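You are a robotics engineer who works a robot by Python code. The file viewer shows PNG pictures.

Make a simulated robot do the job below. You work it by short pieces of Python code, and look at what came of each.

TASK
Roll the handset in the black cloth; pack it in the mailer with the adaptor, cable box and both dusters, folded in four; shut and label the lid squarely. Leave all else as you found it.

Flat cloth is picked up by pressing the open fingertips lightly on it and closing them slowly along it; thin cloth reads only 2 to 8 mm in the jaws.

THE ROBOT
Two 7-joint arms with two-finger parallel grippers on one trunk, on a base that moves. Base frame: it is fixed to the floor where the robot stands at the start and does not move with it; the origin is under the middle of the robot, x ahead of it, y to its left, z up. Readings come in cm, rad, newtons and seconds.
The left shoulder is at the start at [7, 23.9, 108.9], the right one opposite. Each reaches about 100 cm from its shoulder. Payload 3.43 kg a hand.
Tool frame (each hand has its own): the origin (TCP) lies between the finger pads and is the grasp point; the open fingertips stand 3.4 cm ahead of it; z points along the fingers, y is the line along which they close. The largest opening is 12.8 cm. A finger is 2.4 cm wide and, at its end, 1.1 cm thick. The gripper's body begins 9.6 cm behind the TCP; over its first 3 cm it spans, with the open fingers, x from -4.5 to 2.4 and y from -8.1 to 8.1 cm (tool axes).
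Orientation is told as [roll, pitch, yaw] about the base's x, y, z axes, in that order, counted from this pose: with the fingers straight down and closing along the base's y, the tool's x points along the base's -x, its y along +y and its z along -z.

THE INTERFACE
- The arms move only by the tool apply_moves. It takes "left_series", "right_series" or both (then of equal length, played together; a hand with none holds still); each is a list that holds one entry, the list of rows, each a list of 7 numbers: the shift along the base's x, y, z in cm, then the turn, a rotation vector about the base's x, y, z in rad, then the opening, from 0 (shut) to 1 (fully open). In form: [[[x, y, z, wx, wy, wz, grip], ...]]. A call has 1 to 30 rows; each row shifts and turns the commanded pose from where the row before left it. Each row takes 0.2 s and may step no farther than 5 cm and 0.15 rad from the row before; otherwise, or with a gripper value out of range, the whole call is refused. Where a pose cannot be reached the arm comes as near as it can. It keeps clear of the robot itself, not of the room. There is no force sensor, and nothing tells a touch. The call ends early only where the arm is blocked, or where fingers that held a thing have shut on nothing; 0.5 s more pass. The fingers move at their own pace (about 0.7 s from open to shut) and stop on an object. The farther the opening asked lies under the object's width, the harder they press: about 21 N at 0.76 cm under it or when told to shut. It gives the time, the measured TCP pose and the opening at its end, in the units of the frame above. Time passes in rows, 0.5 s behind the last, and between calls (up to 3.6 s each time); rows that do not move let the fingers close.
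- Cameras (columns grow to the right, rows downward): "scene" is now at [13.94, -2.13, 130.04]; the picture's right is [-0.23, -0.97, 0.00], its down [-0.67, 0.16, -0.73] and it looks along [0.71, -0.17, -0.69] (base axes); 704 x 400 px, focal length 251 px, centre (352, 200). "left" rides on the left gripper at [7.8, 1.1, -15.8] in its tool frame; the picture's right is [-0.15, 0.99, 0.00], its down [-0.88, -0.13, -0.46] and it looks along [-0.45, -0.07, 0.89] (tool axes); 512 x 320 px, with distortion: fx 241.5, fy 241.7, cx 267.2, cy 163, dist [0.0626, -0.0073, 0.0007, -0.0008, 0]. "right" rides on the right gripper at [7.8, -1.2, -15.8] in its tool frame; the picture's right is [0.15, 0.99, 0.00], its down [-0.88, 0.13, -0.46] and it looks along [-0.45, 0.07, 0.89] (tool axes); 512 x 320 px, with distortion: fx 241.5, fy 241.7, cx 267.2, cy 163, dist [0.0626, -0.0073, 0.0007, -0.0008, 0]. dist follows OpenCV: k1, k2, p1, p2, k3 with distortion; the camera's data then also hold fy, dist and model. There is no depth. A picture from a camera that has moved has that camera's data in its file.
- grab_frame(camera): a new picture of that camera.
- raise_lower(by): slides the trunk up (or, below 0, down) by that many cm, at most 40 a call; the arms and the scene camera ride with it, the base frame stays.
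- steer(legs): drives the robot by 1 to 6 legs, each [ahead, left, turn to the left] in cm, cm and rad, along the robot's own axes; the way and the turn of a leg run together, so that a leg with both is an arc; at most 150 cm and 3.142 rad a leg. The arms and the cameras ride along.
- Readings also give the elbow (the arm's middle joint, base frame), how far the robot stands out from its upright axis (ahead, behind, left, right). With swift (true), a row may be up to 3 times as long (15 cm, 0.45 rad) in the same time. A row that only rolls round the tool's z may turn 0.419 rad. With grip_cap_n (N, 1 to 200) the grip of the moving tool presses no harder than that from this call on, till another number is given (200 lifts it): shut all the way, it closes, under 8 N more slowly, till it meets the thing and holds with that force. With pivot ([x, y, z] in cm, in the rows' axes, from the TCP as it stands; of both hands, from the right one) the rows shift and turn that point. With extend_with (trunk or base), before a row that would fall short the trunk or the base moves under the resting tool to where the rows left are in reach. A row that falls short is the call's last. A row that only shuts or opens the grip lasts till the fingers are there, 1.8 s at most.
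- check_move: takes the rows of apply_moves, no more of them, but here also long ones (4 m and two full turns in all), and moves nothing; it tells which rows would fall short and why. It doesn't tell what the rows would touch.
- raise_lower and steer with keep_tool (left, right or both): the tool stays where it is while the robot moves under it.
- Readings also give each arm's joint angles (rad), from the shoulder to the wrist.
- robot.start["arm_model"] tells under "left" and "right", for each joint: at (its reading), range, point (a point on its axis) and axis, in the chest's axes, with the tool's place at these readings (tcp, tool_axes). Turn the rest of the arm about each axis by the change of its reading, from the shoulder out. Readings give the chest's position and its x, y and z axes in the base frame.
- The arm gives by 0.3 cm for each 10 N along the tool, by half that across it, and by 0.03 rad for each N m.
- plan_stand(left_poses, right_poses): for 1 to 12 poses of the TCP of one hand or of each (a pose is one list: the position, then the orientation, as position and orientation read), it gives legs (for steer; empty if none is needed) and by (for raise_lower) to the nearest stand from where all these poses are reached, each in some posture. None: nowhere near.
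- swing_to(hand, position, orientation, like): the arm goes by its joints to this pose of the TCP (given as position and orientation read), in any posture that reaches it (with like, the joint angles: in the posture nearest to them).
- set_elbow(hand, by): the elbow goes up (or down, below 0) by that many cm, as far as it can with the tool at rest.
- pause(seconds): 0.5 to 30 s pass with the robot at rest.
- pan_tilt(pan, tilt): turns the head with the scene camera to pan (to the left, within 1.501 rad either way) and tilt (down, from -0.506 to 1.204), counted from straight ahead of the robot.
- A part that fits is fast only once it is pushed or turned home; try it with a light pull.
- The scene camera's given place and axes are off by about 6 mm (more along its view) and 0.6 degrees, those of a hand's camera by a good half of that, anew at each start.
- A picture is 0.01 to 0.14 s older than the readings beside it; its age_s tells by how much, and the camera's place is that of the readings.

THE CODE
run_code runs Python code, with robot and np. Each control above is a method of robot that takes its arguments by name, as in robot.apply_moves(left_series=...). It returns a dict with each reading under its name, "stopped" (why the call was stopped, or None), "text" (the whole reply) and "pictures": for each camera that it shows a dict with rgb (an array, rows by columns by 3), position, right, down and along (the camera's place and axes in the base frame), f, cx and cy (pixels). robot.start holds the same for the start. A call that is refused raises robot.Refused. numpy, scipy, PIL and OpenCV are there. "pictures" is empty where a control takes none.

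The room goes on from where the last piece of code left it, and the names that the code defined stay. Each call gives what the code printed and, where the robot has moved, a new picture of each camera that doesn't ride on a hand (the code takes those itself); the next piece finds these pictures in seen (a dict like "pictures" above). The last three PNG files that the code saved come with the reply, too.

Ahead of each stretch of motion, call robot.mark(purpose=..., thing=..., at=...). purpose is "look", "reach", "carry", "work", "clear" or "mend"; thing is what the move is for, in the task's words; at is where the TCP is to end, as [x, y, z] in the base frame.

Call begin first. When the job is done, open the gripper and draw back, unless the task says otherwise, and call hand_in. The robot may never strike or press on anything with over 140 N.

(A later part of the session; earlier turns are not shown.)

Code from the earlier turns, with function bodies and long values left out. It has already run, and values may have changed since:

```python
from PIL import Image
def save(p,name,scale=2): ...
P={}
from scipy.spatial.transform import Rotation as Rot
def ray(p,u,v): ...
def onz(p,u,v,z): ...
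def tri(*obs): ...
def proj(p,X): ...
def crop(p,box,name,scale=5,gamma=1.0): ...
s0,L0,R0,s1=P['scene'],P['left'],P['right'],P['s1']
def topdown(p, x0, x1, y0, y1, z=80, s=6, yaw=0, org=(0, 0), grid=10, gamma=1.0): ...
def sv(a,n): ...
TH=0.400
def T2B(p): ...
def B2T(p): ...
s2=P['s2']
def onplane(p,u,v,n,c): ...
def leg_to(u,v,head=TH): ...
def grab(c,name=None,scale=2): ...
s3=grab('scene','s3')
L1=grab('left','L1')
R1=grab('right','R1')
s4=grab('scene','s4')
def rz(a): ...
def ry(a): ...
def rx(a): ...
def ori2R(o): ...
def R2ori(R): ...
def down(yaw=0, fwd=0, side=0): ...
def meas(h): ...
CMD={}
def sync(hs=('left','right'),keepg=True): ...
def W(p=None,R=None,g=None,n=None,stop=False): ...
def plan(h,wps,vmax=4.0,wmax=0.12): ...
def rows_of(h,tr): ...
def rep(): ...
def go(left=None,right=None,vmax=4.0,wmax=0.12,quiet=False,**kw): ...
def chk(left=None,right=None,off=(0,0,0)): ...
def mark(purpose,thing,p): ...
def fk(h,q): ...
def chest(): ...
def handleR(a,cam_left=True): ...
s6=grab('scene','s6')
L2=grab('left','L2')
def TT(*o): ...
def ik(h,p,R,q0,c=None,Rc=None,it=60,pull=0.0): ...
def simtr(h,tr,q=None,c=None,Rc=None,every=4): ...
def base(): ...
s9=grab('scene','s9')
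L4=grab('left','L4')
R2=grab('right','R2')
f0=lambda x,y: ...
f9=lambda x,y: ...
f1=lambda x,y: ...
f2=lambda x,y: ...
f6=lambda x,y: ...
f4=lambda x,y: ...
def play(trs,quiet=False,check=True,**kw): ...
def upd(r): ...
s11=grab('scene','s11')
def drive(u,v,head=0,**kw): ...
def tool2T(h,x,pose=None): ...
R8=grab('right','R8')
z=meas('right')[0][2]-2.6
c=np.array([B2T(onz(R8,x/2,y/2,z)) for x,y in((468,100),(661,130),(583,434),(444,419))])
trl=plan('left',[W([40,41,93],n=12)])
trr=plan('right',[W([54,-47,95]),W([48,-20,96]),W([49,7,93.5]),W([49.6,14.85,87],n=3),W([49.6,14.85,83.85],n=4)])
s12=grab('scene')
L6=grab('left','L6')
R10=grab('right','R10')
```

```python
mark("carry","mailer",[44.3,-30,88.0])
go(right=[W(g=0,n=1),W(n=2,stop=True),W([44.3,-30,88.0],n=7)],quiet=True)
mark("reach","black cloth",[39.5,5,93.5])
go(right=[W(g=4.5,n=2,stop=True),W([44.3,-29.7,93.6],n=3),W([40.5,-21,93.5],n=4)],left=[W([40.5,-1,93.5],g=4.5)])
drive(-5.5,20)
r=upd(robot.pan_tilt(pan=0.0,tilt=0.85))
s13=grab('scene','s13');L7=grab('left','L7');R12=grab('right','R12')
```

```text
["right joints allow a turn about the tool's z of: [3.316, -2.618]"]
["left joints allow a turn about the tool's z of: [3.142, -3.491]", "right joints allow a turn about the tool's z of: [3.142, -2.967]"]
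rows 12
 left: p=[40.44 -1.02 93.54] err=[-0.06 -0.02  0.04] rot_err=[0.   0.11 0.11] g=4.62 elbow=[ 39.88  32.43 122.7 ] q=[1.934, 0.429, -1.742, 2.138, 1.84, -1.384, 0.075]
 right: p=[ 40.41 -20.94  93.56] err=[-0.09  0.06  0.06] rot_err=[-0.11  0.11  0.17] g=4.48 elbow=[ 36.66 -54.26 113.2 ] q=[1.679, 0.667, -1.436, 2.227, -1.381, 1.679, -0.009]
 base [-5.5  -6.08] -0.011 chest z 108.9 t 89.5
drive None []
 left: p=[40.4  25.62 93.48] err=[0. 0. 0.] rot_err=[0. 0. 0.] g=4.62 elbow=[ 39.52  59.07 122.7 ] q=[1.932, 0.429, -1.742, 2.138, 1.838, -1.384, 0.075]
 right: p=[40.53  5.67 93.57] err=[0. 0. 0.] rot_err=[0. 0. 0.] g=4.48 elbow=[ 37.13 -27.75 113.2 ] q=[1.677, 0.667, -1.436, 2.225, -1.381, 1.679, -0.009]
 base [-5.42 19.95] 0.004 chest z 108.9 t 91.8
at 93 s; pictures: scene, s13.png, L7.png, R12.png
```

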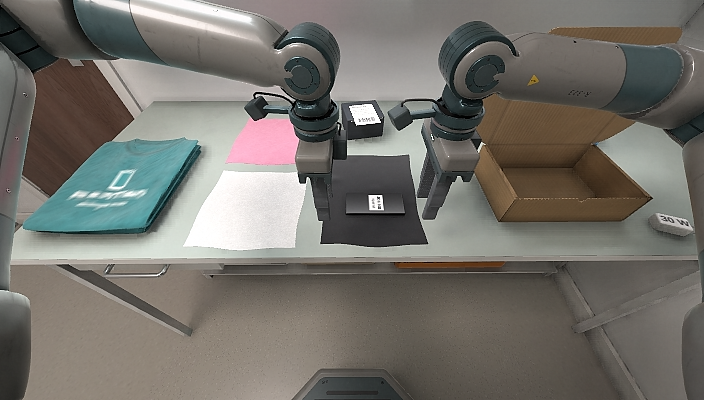

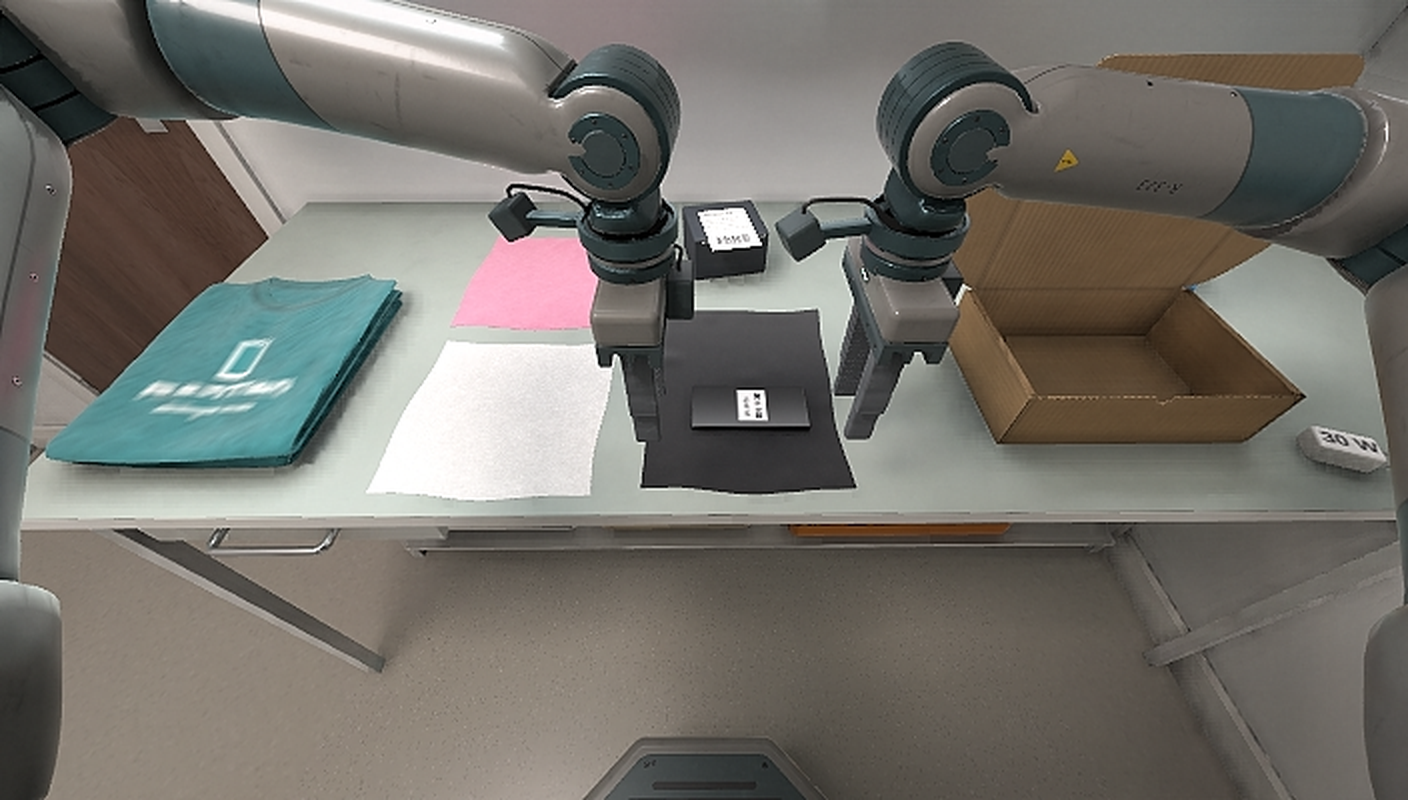

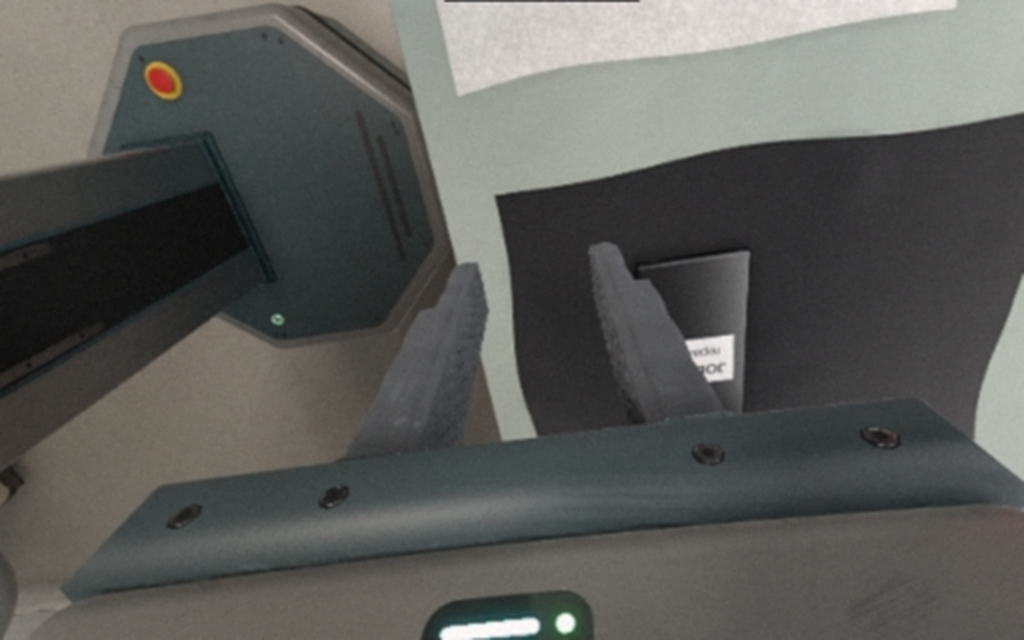

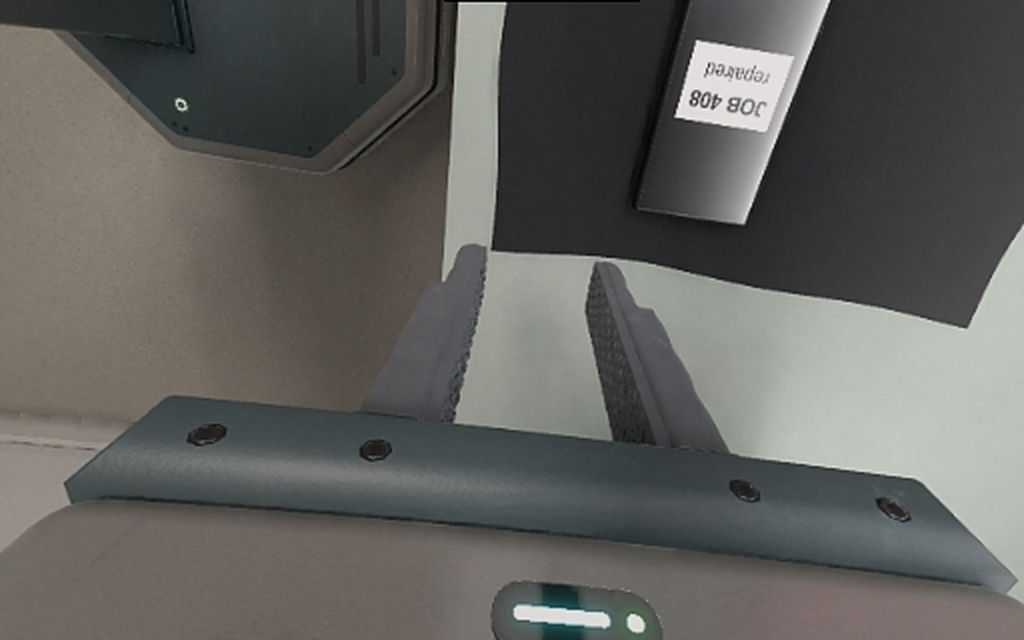

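```python
from scipy.optimize import least_squares
from scipy.ndimage import map_coordinates
C0=np.array([[38.1,2.9],[38.3,27.1],[70,26.6],[70,2.5],[37.4,32.8],[37.5,58],[62.4,57.2],[62.4,32.4],[65.7,32.9],[66,57.8],[90.4,57.4],[90.3,32.4]])
views={'scene':[s0,s1,s2,s3,s4,s6,s9,s11,s12,s13],'left':[L0,L1,L2,L4,L6,L7],'right':[R1,R2,R10,R12]}
def edgefit(g,a,b):
    # sub-pixel edge line near segment a-b
    d=(b-a);L=np.linalg.norm(d);d/=L;n=np.array([-d[1],d[0]]);pts=[];st=[]
    for s in np.arange(3,L,1.0):
        o=np.arange(-4,4.01,0.25);q=a+s*d+o[:,None]*n
        v=np.stack([map_coordinates(g[...,k],[q[:,1],q[:,0]],order=1,mode='nearest') for k in range(3)],1)
        gr=np.linalg.norm(v[2:]-v[:-2],axis=1);k=gr.argmax();w=np.where(abs(np.arange(len(gr))-k)<=5,gr**2,0)
        pts.append(a+s*d+n*(w@o[1:-1])/w.sum());st.append(gr[k])
    if len(pts)<4: return None
    pts=np.array(pts);m=pts.mean(0);u,s_,vt=np.linalg.svd(pts-m)
    if np.median(st)<5 or s_[1]/np.sqrt(len(pts))>0.4: return None
    return m,vt[0]
obs=[]
for cam,vs in views.items():
    for vi,p in enumerate(vs):
        g=p['rgb'].astype(float);H,Wd=g.shape[:2]
        for i,c in enumerate(C0):
            b=4*(i//4);nb=[C0[b+(i+1)%4],C0[b+(i-1)%4]]
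            X=T2B([*c,80.1])
            if (X-p['position'])@p['along']<0.5*np.linalg.norm(X-p['position']): continue
            uv=proj(p,X)[0]
            if not(6<uv[0]<Wd-6 and 6<uv[1]<H-6): continue
            ok=True;cur=uv.copy()
            ends=[proj(p,T2B([*(c+(n-c)/np.linalg.norm(n-c)*3.5),80.1]))[0]-uv for n in nb]
            ends=[e*max(1,8/np.linalg.norm(e)) for e in ends]
            for it in range(2):
                ls=[edgefit(g,cur,cur+e) for e in ends]
                if any(l is None for l in ls): ok=False;break
                A=np.stack([ls[0][1],-ls[1][1]],1)
                if abs(np.linalg.det(A))<0.3: ok=False;break
                t=np.linalg.solve(A,ls[1][0]-ls[0][0]);cur=ls[0][0]+t[0]*ls[0][1]
            if ok and np.linalg.norm(cur-uv)<7: obs.append((cam,vi,i,cur))
print(len(obs),{c:sum(o[0]==c for o in obs) for c in views})
def adj(p,x):
    M=np.stack([p['right'],p['down'],p['along']],1);q=dict(p)
    q['position']=np.array(p['position'])+M@x[:3];M2=M@Rot.from_rotvec(x[3:6]).as_matrix()
    q['right'],q['down'],q['along']=M2.T;return q
cams=list(views)
def res(x):
    r=[];Xs=x[18:42].reshape(12,2)
    for cam,vi,i,uv in obs:
        k=cams.index(cam);r+=list((proj(adj(views[cam][vi],x[6*k:6*k+6]),T2B([*Xs[i],80.15]))[0]-uv)/0.7)
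    for k,s in enumerate((1,0.6,0.6)): r+=list(x[6*k:6*k+3]/(0.5*s))+list(x[6*k+3:6*k+6]/(0.008*s))
    r+=list((Xs-C0).ravel()/3)
    return np.array(r)
sol=least_squares(res,np.r_[np.zeros(18),C0.ravel()],loss='soft_l1');x=sol.x
for k,c in enumerate(cams): print(c,x[6*k:6*k+3],np.degrees(x[6*k+3:6*k+6]))
print(x[18:].reshape(12,2))
rr=res(x)[:2*len(obs)].reshape(-1,2)*0.7;r0=res(np.r_[np.zeros(18),x[18:]])[:2*len(obs)].reshape(-1,2)*0.7
for c in cams:
    for vi in range(len(views[c])):
        m=[k for k,o in enumerate(obs) if o[0]==c and o[1]==vi]
        if m: print(c,vi,len(m),rr[m].mean(0),np.abs(rr[m]).max().round(2),'before',r0[m].mean(0))
```

```text
72 {'scene': 59, 'left': 12, 'right': 1}
scene [-0.19  0.42  0.07] [ 0.38  0.13 -0.03]
left [ 0.03  0.24 -0.32] [-0.19 -0.21 -0.01]
right [ 0.07  0.12 -0.01] [-0.05  0.04  0.04]
[[37.94  3.04]
 [38.13 27.32]
 [70.21 26.77]
 [70.03  2.42]
 [37.2  32.82]
 [37.56 57.81]
 [62.74 57.22]
 [62.44 32.3 ]
 [65.75 33.14]
 [66.04 57.9 ]
 [91.36 57.35]
 [91.2  32.52]]
scene 0 3 [ 0.27 -0.08] 0.47 before [ 1.01 -0.16]
scene 1 8 [0.31 0.07] 1.61 before [ 0.21 -0.19]
scene 2 4 [0.   0.18] 0.47 before [ 0.83 -0.63]
scene 3 10 [-0.2  -0.02] 0.61 before [-0.36 -0.2 ]
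scene 4 2 [ 0.46 -0.31] 0.61 before [ 1.5  -0.82]
scene 5 10 [ 0.05 -0.37] 3.7 before [ 0.15 -0.99]
scene 6 6 [-0.27  0.19] 0.62 before [0.45 0.04]
scene 7 5 [-0.03  0.03] 0.27 before [ 0.6  -0.12]
scene 8 5 [-0.08  0.01] 0.3 before [ 0.79 -0.24]
scene 9 6 [ 0.15 -0.1 ] 0.69 before [ 0.09 -0.1 ]
left 0 1 [-0.18  0.34] 0.34 before [-0.41  2.31]
left 1 6 [0.01 0.04] 0.63 before [-0.71  2.11]
left 2 1 [-0.12  0.01] 0.12 before [-1.08  2.29]
left 3 1 [ 0.36 -0.17] 0.36 before [0.25 1.72]
left 4 2 [ 0.07 -0.08] 0.19 before [0.04 2.53]
left 5 1 [-0.2   0.07] 0.2 before [-1.06  2.24]
right 0 1 [0.05 0.08] 0.08 before [0.9  1.25]
at 93 s; pictures: none, as the robot has not moved
```

```python
CAL={c:x[6*k:6*k+6].copy() for k,c in enumerate(cams)}
def grab(c,name=None,scale=2):
    r=robot.grab_frame(camera=c); p=adj(r['pictures'][c],CAL[c])
    if name: P[name]=p; save(p,name+'.png',scale)
    return p
_play=play
import io,contextlib
def play(trs,quiet=False,**kw):
    buf=io.StringIO()
    try:
        with contextlib.redirect_stdout(buf): return _play(trs,quiet,**kw)
    finally:
        print('\n'.join(l for l in buf.getvalue().split('\n') if l and not(l.startswith('[') and 'allow a turn' in l and l.count("allow a turn")==l.count('", "')+1)))
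D=down(-90)
mark("reach","black cloth",[40.4,5.2,83.35])
go(left=[W([39.9,25.2,85.5],D,4.2,n=3),W([39.9,25.2,83.35],n=4)],right=[W([40.4,5.1,85.5],D,3.8,n=3),W([40.4,5.1,83.35],n=4)])
def both(box=(150,60,370,220),s=3,g=0.7,name='hands.png'):
    ims=[]
    for h in('left','right'):
        p=grab(h);P['h'+h]=p
        ims.append(np.array(Image.fromarray((255*(p['rgb']/255.)**g).astype(np.uint8)).crop(box).resize(((box[2]-box[0])*s,(box[3]-box[1])*s),Image.BICUBIC)))
    sv(np.hstack(ims),name)
both()
```

```text
rows 7
 left: p=[39.85 25.17 83.52] err=[-0.05 -0.03  0.17] rot_err=[ 0.11 -0.23 -0.01] g=4.32 elbow=[ 41.72  57.6  116.6 ] q=[1.78, 0.393, -1.864, 2.171, 1.607, -1.29, 0.173]
 right: p=[40.34  5.05 83.54] err=[-0.06 -0.05  0.19] rot_err=[ 0.   -0.17  0.16] g=3.78 elbow=[ 36.64 -28.63 106.6 ] q=[1.497, 0.691, -1.534, 2.265, -1.628, 1.599, -0.003]
 base [-5.42 19.95] 0.004 chest z 108.98 t 94.8
at 95 s; pictures: scene, hands.png
```

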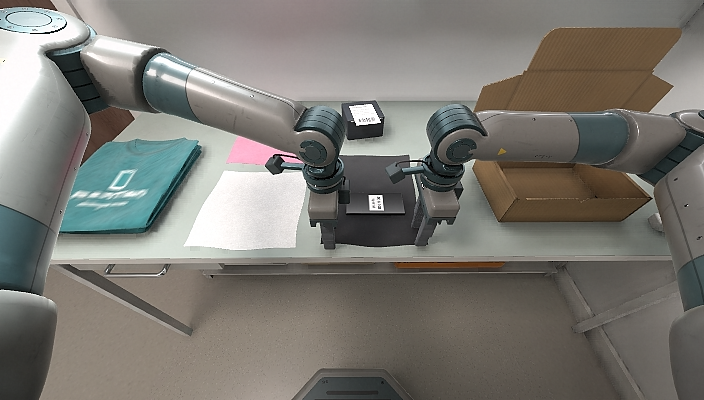

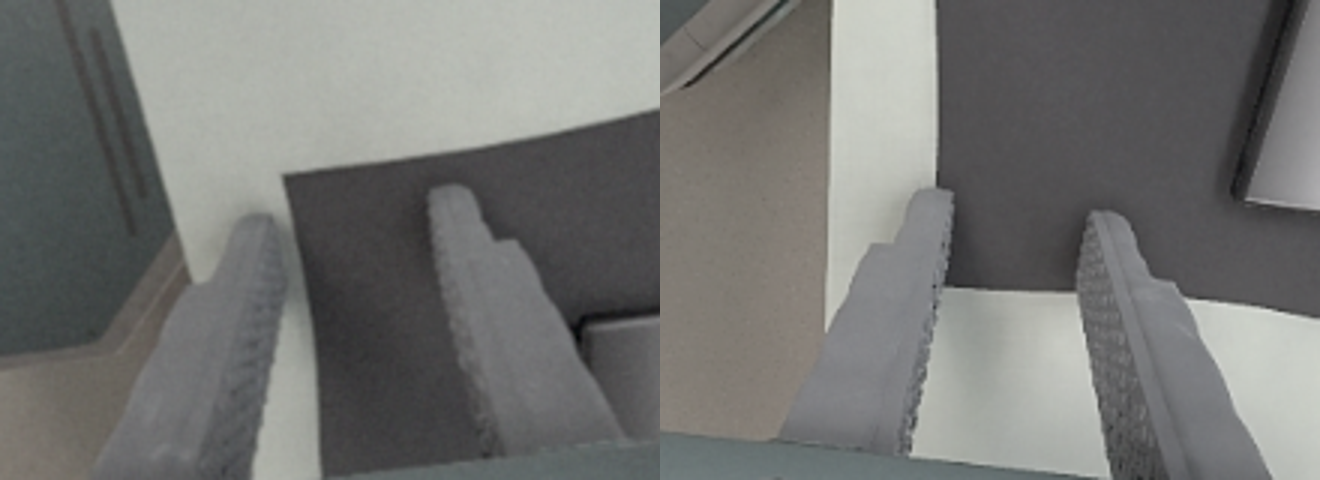

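```python
def pinch_tr(h,shift,n=6):
    p,R,g=CMD[h];tr=[]
    gs=list(np.linspace(g,1.3,n)[1:])+[0,0,0]
    for gg in gs: tr.append((p+np.array(shift)*(g-max(gg,0.4))/2,R,gg))
    return tr
mark("work","black cloth",[42.1,5.1,83.35])
play({'left':pinch_tr('left',[1,0,0],7),'right':pinch_tr('right',[1,0,0],7)})
both()
```

```text
rows 9
 left: p=[41.58 25.12 83.53] err=[-0.22 -0.08  0.18] rot_err=[ 0.    0.23 -0.13] g=0.22 elbow=[ 41.8   57.78 116.3 ] q=[1.773, 0.398, -1.861, 2.114, 1.627, -1.295, 0.11]
 right: p=[41.9   4.98 83.54] err=[-0.2  -0.12  0.19] rot_err=[ 0.29  0.29 -0.01] g=0.0 elbow=[ 36.68 -28.54 106.5 ] q=[1.496, 0.689, -1.529, 2.21, -1.618, 1.595, -0.051]
 base [-5.42 19.94] 0.004 chest z 108.95 t 96.7
at 97 s; pictures: scene, hands.png
```

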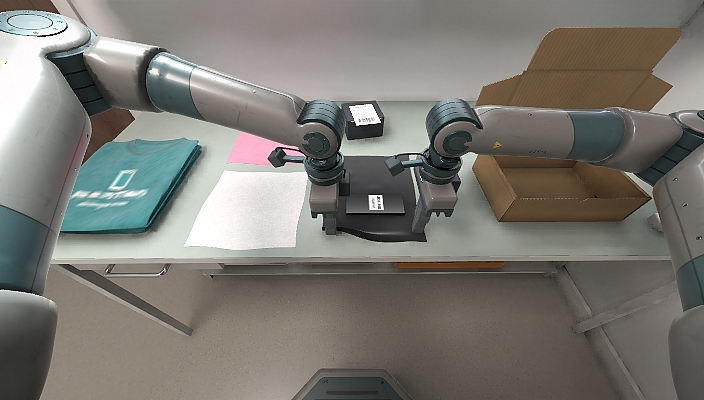

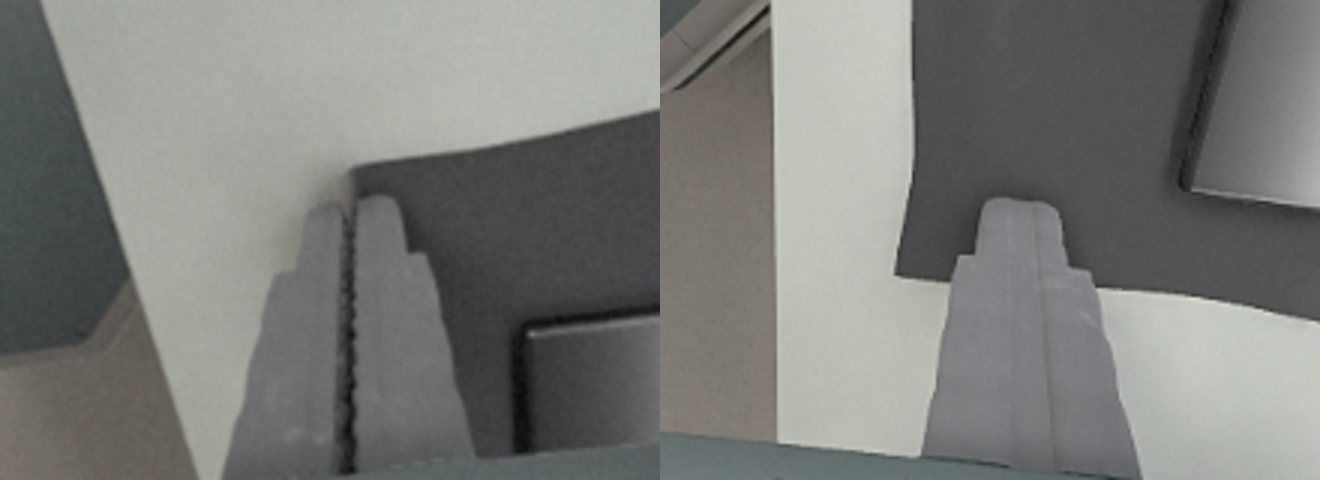

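```python
print(B2T(onz(P['hright'],150+(897-660)/3,60+275/3,80.15)),B2T(onz(P['hright'],150+(915-660)/3,60+165/3,80.15)))
mark("mend","black cloth",[41.5,5.0,83.35])
go(right=[W([41.6,5.05,84.4],g=0,n=1),W([39.6,5.0,84.4],g=4.3,n=2),W([39.6,5.0,83.35],n=2),W(n=1)],quiet=True)
play({'right':pinch_tr('right',[1,0,0],7)})
both()
s=grab('scene');crop(s,(290,170,470,260),'a.png',7,0.6)
```

```text
[38.9   3.58 80.15] [39.15  6.9  80.15]

rows 9
 left: p=[41.66 25.13 83.53] err=[-0.14 -0.07  0.18] rot_err=[ 0.    0.   -0.13] g=0.22 elbow=[ 41.76  57.69 116.4 ] q=[1.768, 0.396, -1.866, 2.114, 1.616, -1.293, 0.113]
 right: p=[41.35  4.96 83.53] err=[-0.2  -0.04  0.18] rot_err=[ 0.11 -0.   -0.01] g=0.2 elbow=[ 36.68 -28.54 106.7 ] q=[1.492, 0.689, -1.538, 2.229, -1.632, 1.592, -0.033]
 base [-5.42 19.94] 0.004 chest z 109.3 t 100.1
at 100 s; pictures: scene, hands.png, a.png
```

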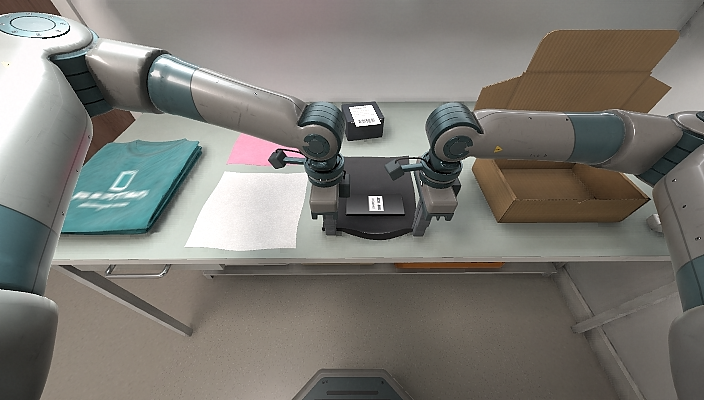

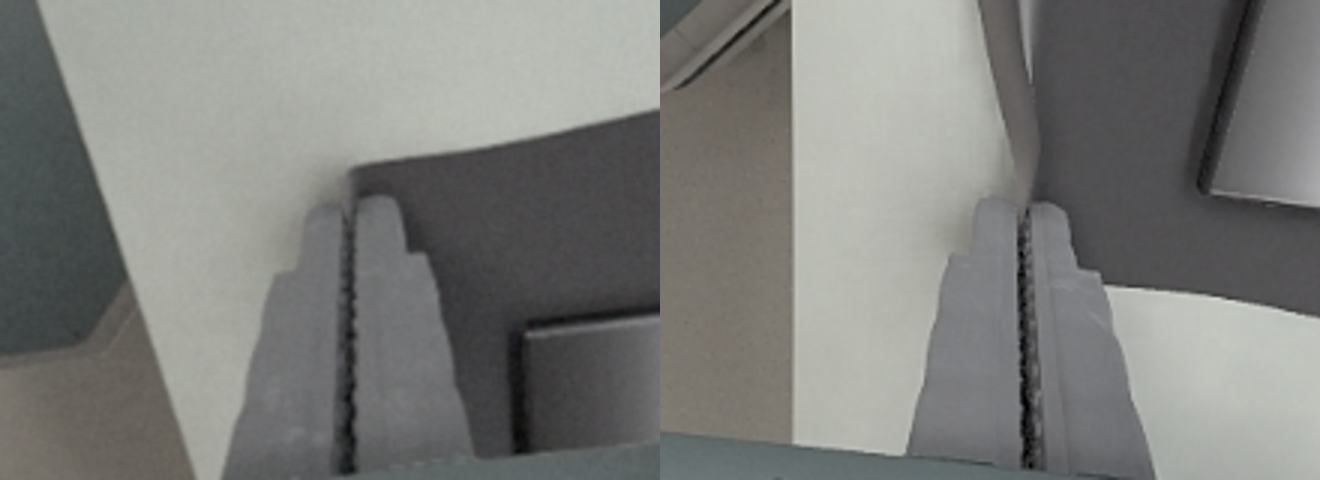

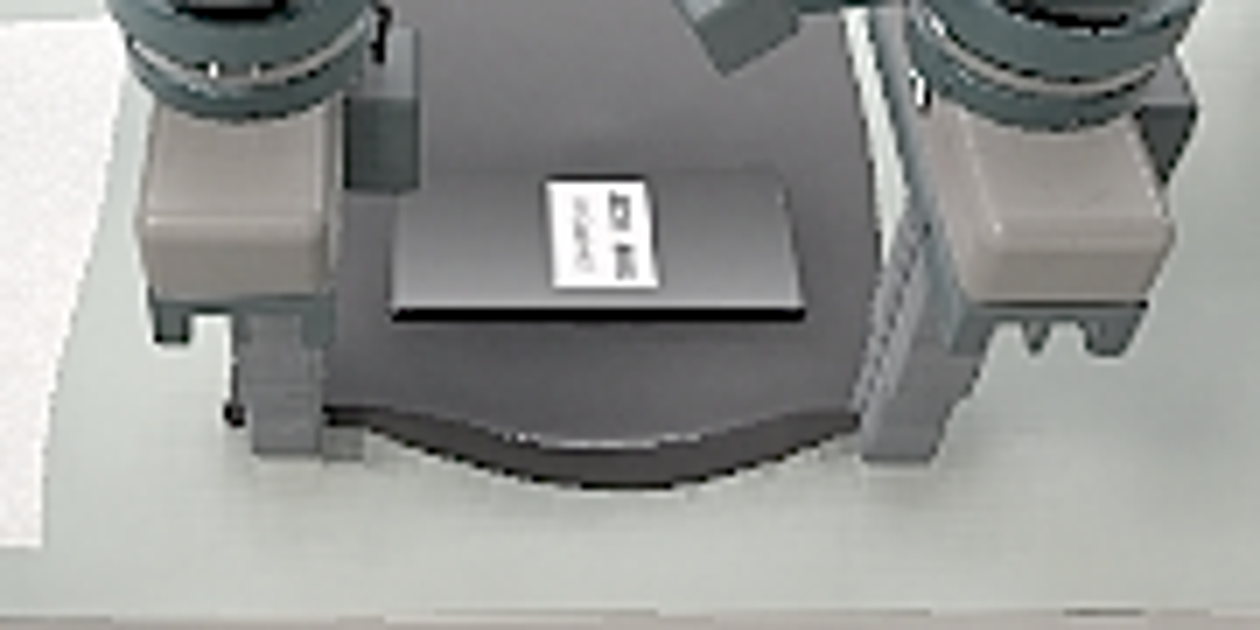

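```python
def tip(p,R): return np.array(p,float)-3.4*R[:,2]
def arc(v,pts,yaw=-90,g=None):
    out=[]
    for u,z,f,n in pts:
        R=down(yaw,f);out.append(W(tip([u,v,z],R),R,g,n))
    return out
pts=[(42.3,82.4,-4,2),(44.2,84.3,-13,2),(47,84.7,-24,2),(49.2,83.5,-32,2),(50.0,82.1,-35,2)]
trl=plan('left',arc(25.15,pts));trr=plan('right',arc(5.0,pts))
simtr('right',trr,every=9)
mark("work","black cloth",trr[-1][0])
play({'left':trl,'right':trr})
both();s=grab('scene');crop(s,(290,150,470,250),'a.png',7,0.6)
```

```text
0 [41.92  5.   84.45] [ 1.5   0.68 -1.53  2.18 -1.59  1.6  -0.07] 0.0 0.0 el [ 36.78 -28.31 107.17] wr [ 42.56   5.   108.03]
9 [51.95  5.   84.89] [ 1.55  0.43 -1.68  1.32 -1.08  1.84 -0.65] 0.0 0.0 el [ 41.81 -18.82 108.23] wr [ 65.48   4.99 104.2 ]
rows 10
 left: p=[51.91 25.1  84.92] err=[-0.04 -0.05  0.03] rot_err=[ 0.    0.01 -0.13] g=0.24 elbow=[ 44.11  51.16 110.2 ] q=[1.616, 0.239, -1.784, 1.244, 2.183, -1.735, -0.585]
 right: p=[51.92  4.93 84.83] err=[-0.03 -0.07 -0.06] rot_err=[ 0.11  0.01 -0.13] g=0.2 elbow=[ 41.73 -19.16 109.5 ] q=[1.599, 0.442, -1.745, 1.353, -1.033, 1.794, -0.648]
 base [-5.42 19.95] 0.004 chest z 108.93 t 102.7
at 103 s; pictures: scene, hands.png, a.png
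```

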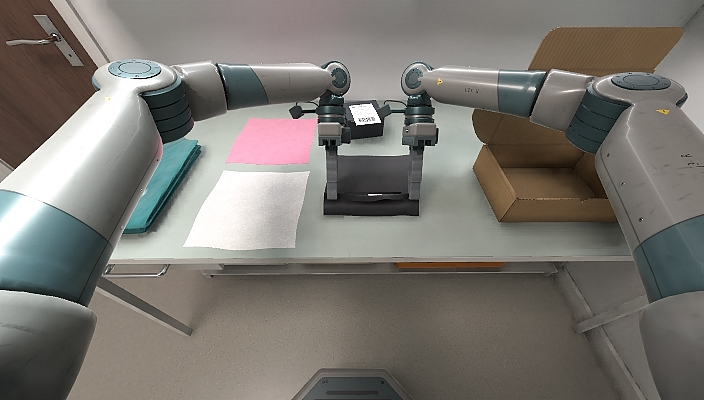

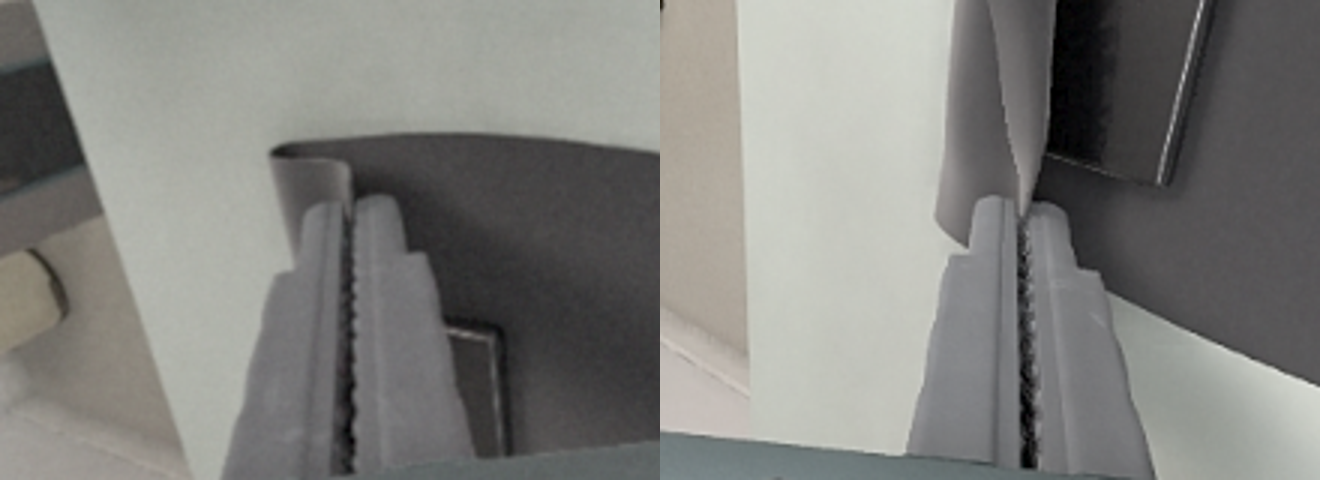

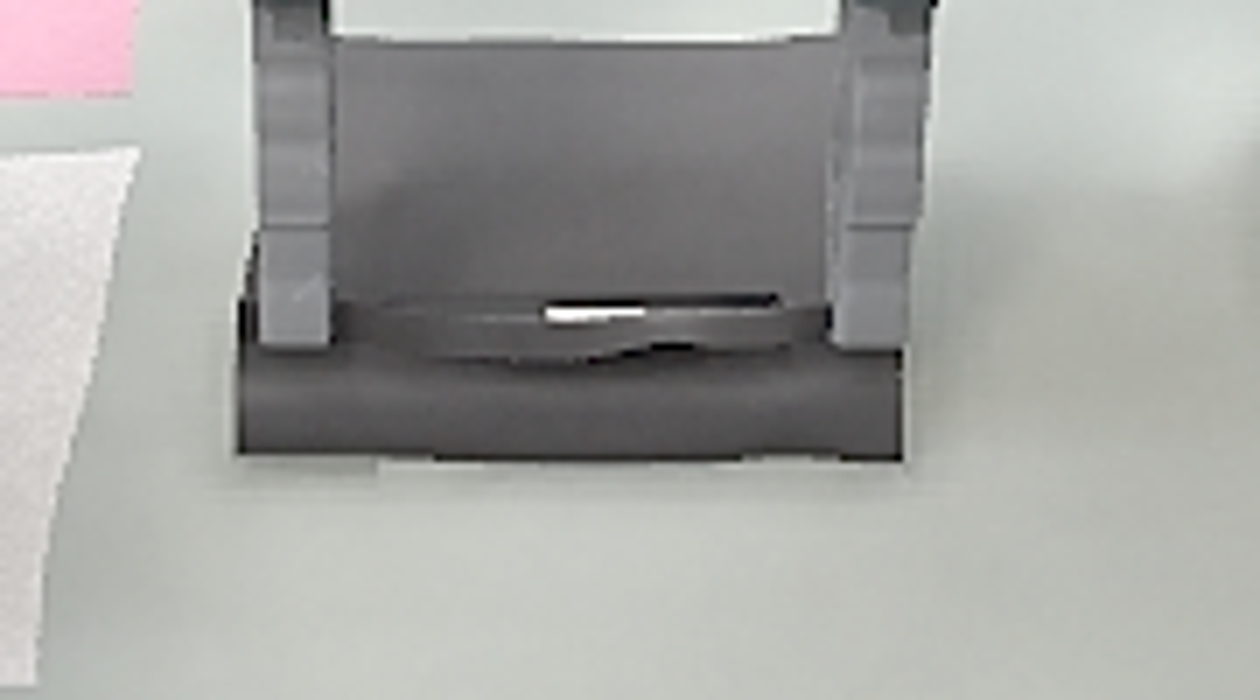

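```python
mark("clear","black cloth",[58,5,86])
R35=down(-90,-35)
go(left=[W(g=2.2,n=2,stop=True),W(tip([54.5,25.15,82.0],R35),n=4)],right=[W(g=2.2,n=2,stop=True),W(tip([54.5,5,82.0],R35),n=4)])
both(box=(110,0,400,220),s=2);s=grab('scene');crop(s,(290,150,470,250),'a.png',7,0.6)
```

```text
rows 6
 left: p=[56.46 25.06 84.8 ] err=[ 0.01 -0.09  0.01] rot_err=[ 0.    0.18 -0.13] g=2.24 elbow=[ 44.53  47.29 109.6 ] q=[1.609, 0.148, -1.801, 0.988, 2.176, -1.822, -0.731]
 right: p=[56.41  4.95 84.83] err=[-0.04 -0.05  0.04] rot_err=[ 0.11  0.12 -0.13] g=2.2 elbow=[ 42.97 -15.45 109.8 ] q=[1.616, 0.349, -1.794, 1.121, -1.021, 1.845, -0.791]
 base [-5.42 19.95] 0.004 chest z 108.64 t 105.2
at 105 s; pictures: scene, hands.png, a.png
```

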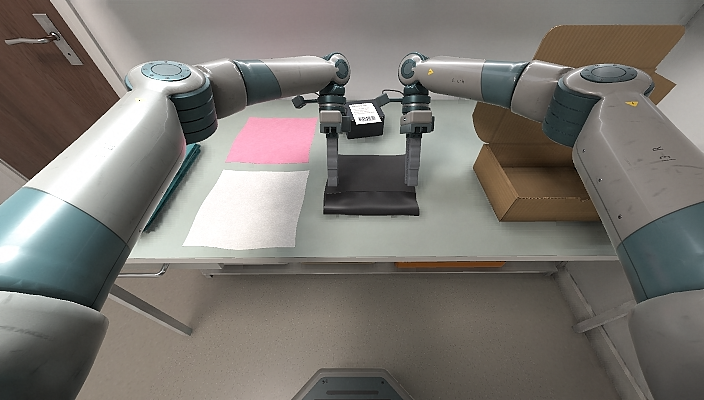

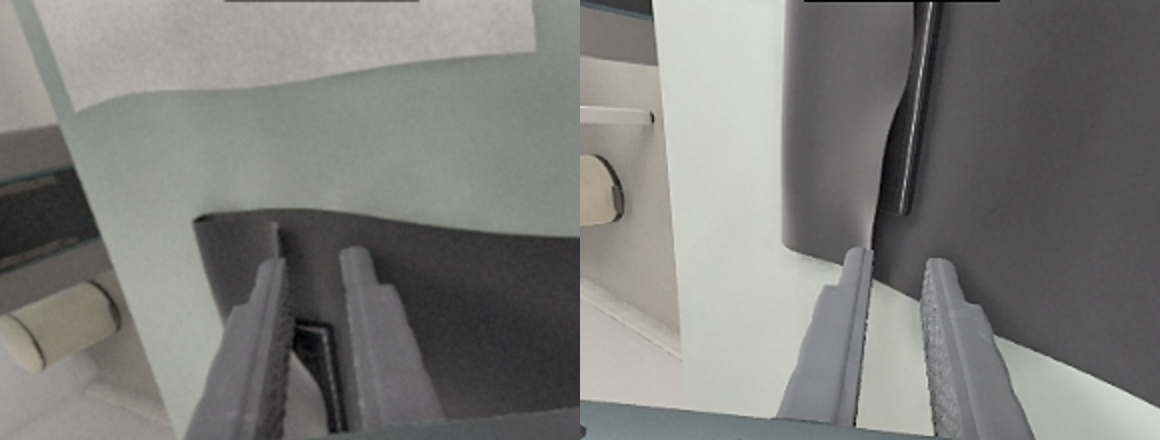

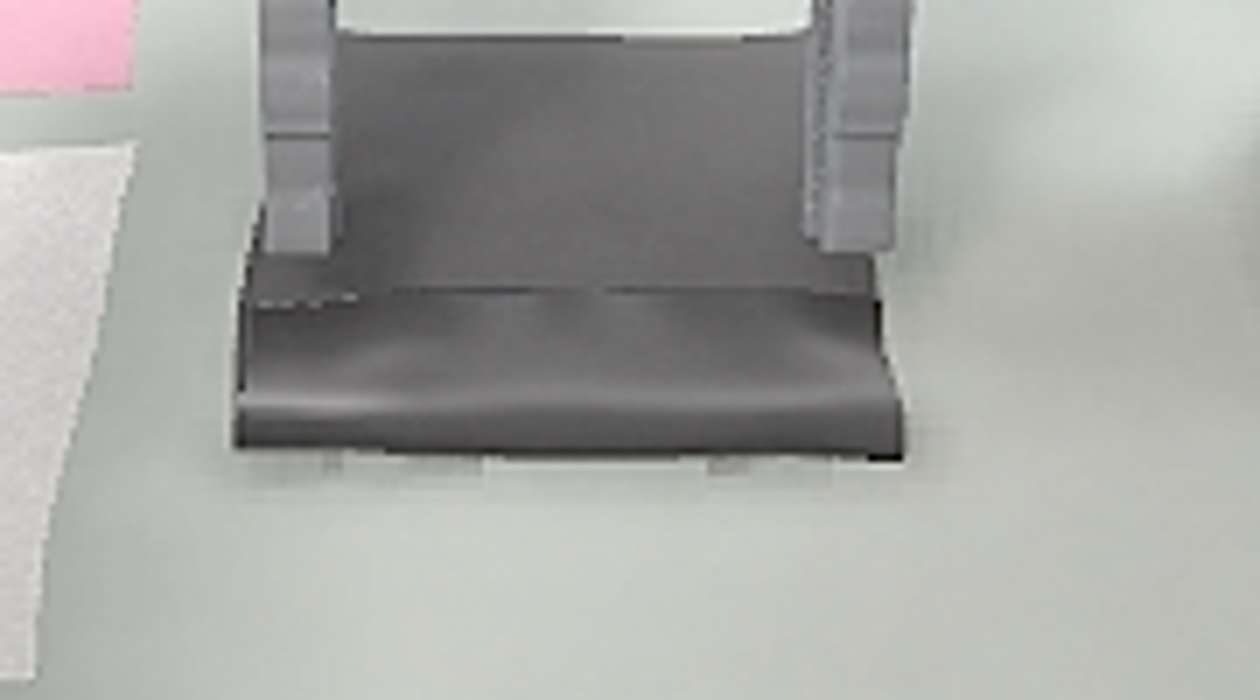

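```python
sv(topdown(s,34,78,-4,34,z=80.15,s=20,yaw=TH,grid=2,gamma=0.7),'a.png')
def seg_dist(a,b,p):
    t=np.clip((p-a)@(b-a)/((b-a)@(b-a)),0,1);return np.linalg.norm(a+t*(b-a)-p)
D=down(-90)
trl=plan('left',[W([63,24.9,86.5],down(-90,-15),3.3),W([68.3,24.7,85.3],D,4.3,n=3),W([68.3,24.7,83.35],n=3)])
trr=plan('right',[W([63,4.8,86.5],down(-90,-15),3.3),W([68.2,4.6,85.3],D,4.3,n=3),W([68.2,4.6,83.35],n=3)])
simtr('right',trr,every=2);simtr('left',trl,every=2)
```

```text
0 [57.57  4.97 85.16] [ 1.63  0.34 -1.81  1.1  -1.05  1.81 -0.82] 0.0 0.0 el [ 43.22 -15.14 110.46] wr [ 69.92   4.96 105.26]
2 [61.17  4.86 86.27] [ 1.69  0.35 -1.82  1.14 -1.14  1.69 -0.82] 0.0 0.0 el [ 42.92 -15.69 112.62] wr [ 69.44   4.86 108.36]
4 [65.1   4.72 86.3 ] [ 1.71  0.37 -1.83  1.18 -1.26  1.54 -0.81] 0.0 0.0 el [ 42.61 -16.36 113.62] wr [ 68.75   4.72 109.61]
6 [68.2  4.6 85.3] [ 1.71  0.38 -1.84  1.21 -1.37  1.41 -0.78] 0.0 0.0 el [ 42.47 -16.84 113.52] wr [ 68.2    4.6  108.89]
8 [68.2   4.6  83.83] [ 1.69  0.38 -1.85  1.21 -1.38  1.39 -0.78] 0.0 0.0 el [ 42.56 -16.81 112.73] wr [ 68.2    4.6  107.42]
9 [68.2   4.6  83.35] [ 1.69  0.38 -1.85  1.21 -1.38  1.39 -0.78] 0.0 0.0 el [ 42.59 -16.79 112.47] wr [ 68.2    4.6  106.94]
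0 [57.57 25.11 85.16] [ 1.63  0.14 -1.82  0.98  2.15 -1.79 -0.75] 0.0 0.0 el [ 44.68  47.07 110.24] wr [ 69.92  25.11 105.27]
2 [61.16 24.97 86.27] [ 1.68  0.15 -1.83  1.01  2.06 -1.67 -0.75] 0.0 0.0 el [ 44.51  47.44 112.57] wr [ 69.43  24.98 108.37]
4 [65.13 24.82 86.3 ] [ 1.71  0.16 -1.85  1.05  1.94 -1.52 -0.73] 0.0 0.0 el [ 44.34  47.81 113.84] wr [ 68.78  24.82 109.61]
6 [68.3 24.7 85.3] [ 1.72  0.16 -1.88  1.07  1.84 -1.4  -0.71] 0.0 0.0 el [ 44.31  48.   113.93] wr [ 68.3   24.71 108.9 ]
8 [68.3  24.7  83.83] [ 1.7   0.16 -1.89  1.07  1.83 -1.38 -0.7 ] 0.0 0.0 el [ 44.41  47.95 113.1 ] wr [ 68.3   24.71 107.43]
9 [68.3  24.7  83.35] [ 1.69  0.16 -1.89  1.07  1.82 -1.37 -0.7 ] 0.0 0.0 el [ 44.44  47.93 112.83] wr [ 68.3   24.71 106.95]
at 105 s; pictures: a.png
```

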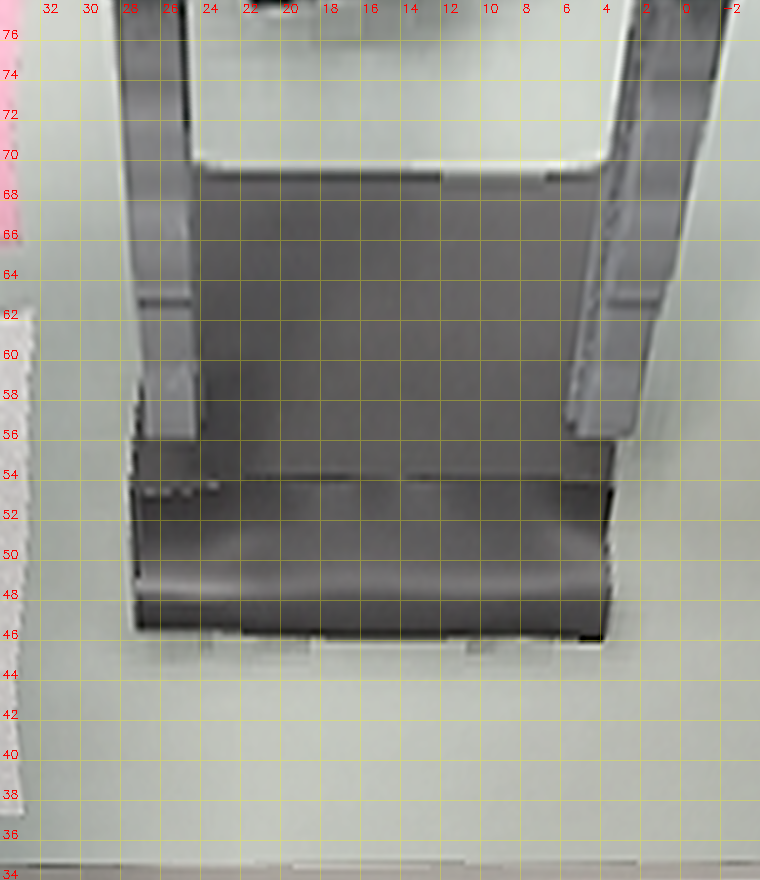

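```python
mark("reach","black cloth",[68.2,4.6,83.35])
play({'left':trl,'right':trr})
both()
```

```text
rows 10
 left: p=[68.31 24.6  83.52] err=[ 0.01 -0.1   0.17] rot_err=[ 0.29  0.17 -0.13] g=4.32 elbow=[ 44.25  48.17 112.8 ] q=[1.681, 0.168, -1.852, 1.086, 1.787, -1.395, -0.689]
 right: p=[68.21  4.57 83.51] err=[ 0.01 -0.03  0.16] rot_err=[-0.11  0.23 -0.13] g=4.32 elbow=[ 42.37 -17.15 112.1 ] q=[1.665, 0.391, -1.801, 1.218, -1.422, 1.421, -0.763]
 base [-5.42 19.95] 0.004 chest z 108.95 t 107.6
at 108 s; pictures: scene, hands.png
```

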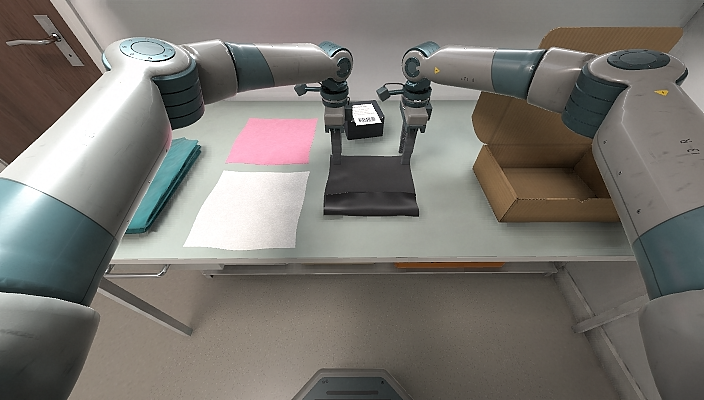

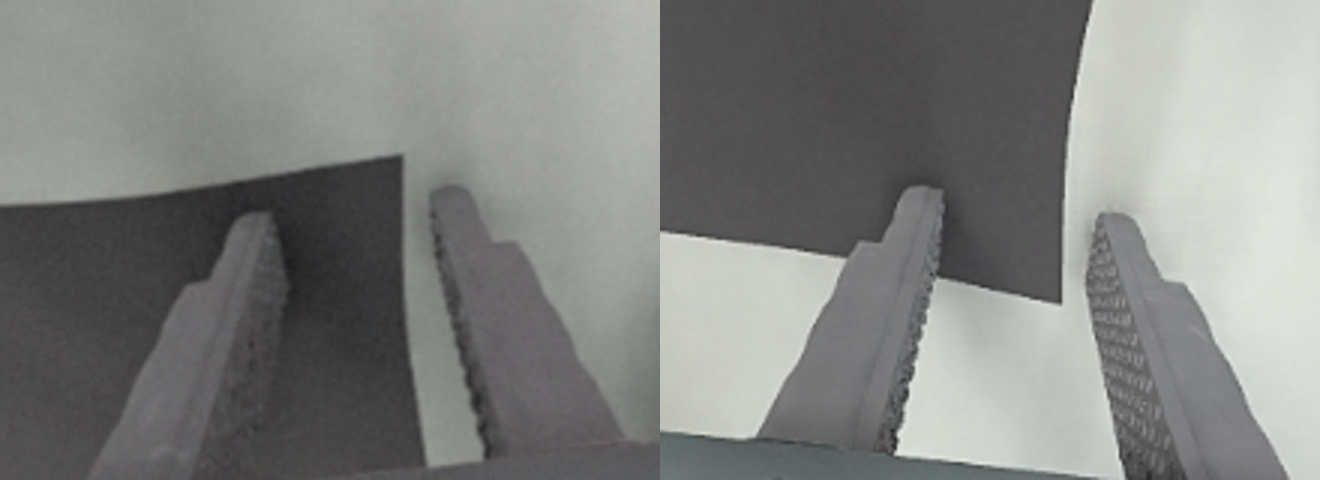

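```python
mark("work","black cloth",[66.3,4.6,83.35])
play({'left':pinch_tr('left',[-1,0,0],7),'right':pinch_tr('right',[-1,0,0],7)})
both()
```

```text
rows 9
 left: p=[66.46 24.61 83.53] err=[ 0.11 -0.09  0.18] rot_err=[-0.   -0.29 -0.01] g=0.24 elbow=[ 44.01  49.9  113.2 ] q=[1.693, 0.209, -1.85, 1.201, 1.768, -1.375, -0.614]
 right: p=[66.37  4.59 83.53] err=[ 0.12 -0.01  0.18] rot_err=[ 0.23 -0.29 -0.24] g=0.24 elbow=[ 41.76 -18.85 112.39] q=[1.676, 0.431, -1.803, 1.325, -1.438, 1.403, -0.696]
 base [-5.41 19.94] 0.004 chest z 108.93 t 109.4
at 109 s; pictures: scene, hands.png
```

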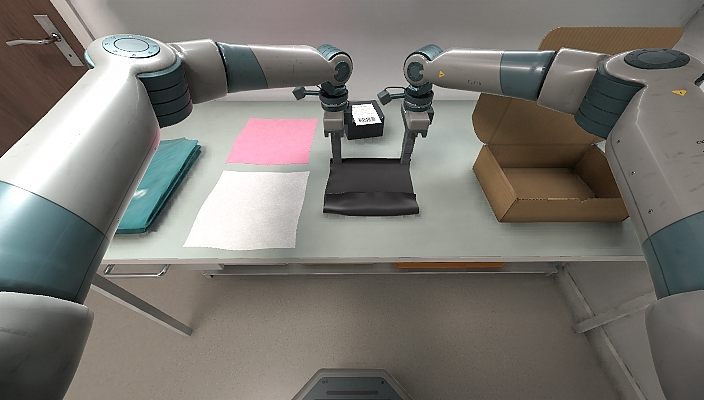

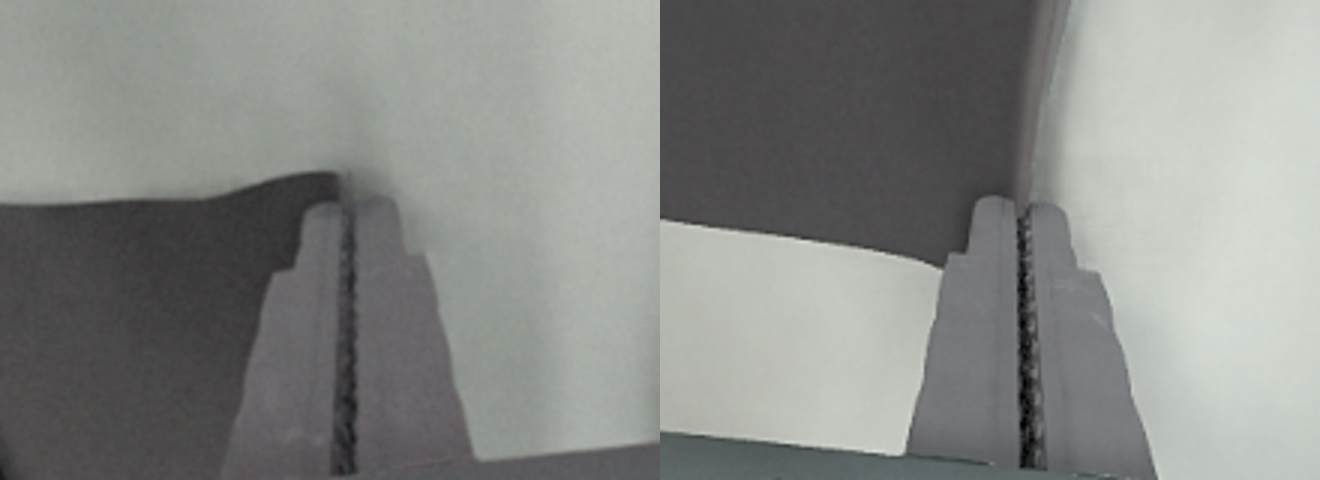

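```python
pts=[]
for a,rad,f in((18,12.7,0),(45,12.2,2),(75,11.9,5),(105,11.8,8),(135,11.8,12),(160,11.8,15),(174,11.8,16)):
    pts.append((53.3+rad*np.cos(np.radians(a)),80.6+rad*np.sin(np.radians(a)),f,2))
def arc2(v0,v1,pts,yaw=-90):
    out=[]
    for k,(u,z,f,n) in enumerate(pts):
        R=down(yaw,f);out.append(W(tip([u,v0+(v1-v0)*(k+1)/len(pts),z],R),R,None,n))
    return out
trl=plan('left',arc2(24.7,25.3,pts));trr=plan('right',arc2(4.6,5.2,pts))
print(np.array(pts))
mark("work","black cloth",trr[-1][0])
play({'left':trl,'right':trr})
both(box=(110,0,400,220),s=2);s=grab('scene');crop(s,(290,170,470,270),'a.png',7,0.6)
```

```text
[[65.38 84.52  0.    2.  ]
 [61.93 89.23  2.    2.  ]
 [56.38 92.09  5.    2.  ]
 [50.25 92.    8.    2.  ]
 [44.96 88.94 12.    2.  ]
 [42.21 84.64 15.    2.  ]
 [41.56 81.83 16.    2.  ]]
rows 14
 left: p=[40.52 25.15 85.13] err=[-0.11 -0.15  0.03] rot_err=[ 0.17  0.07 -0.24] g=0.24 elbow=[ 41.37  55.47 120.9 ] q=[1.892, 0.339, -1.946, 2.33, 1.342, -1.286, 0.442]
 right: p=[40.58  5.14 85.14] err=[-0.05 -0.06  0.04] rot_err=[ 0.12  0.3  -0.3 ] g=0.24 elbow=[ 36.76 -27.59 116.  ] q=[1.794, 0.658, -1.868, 2.447, -1.855, 1.396, 0.255]
 base [-5.42 19.95] 0.004 chest z 108.92 t 112.8
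at 113 s; pictures: scene, hands.png, a.png
```

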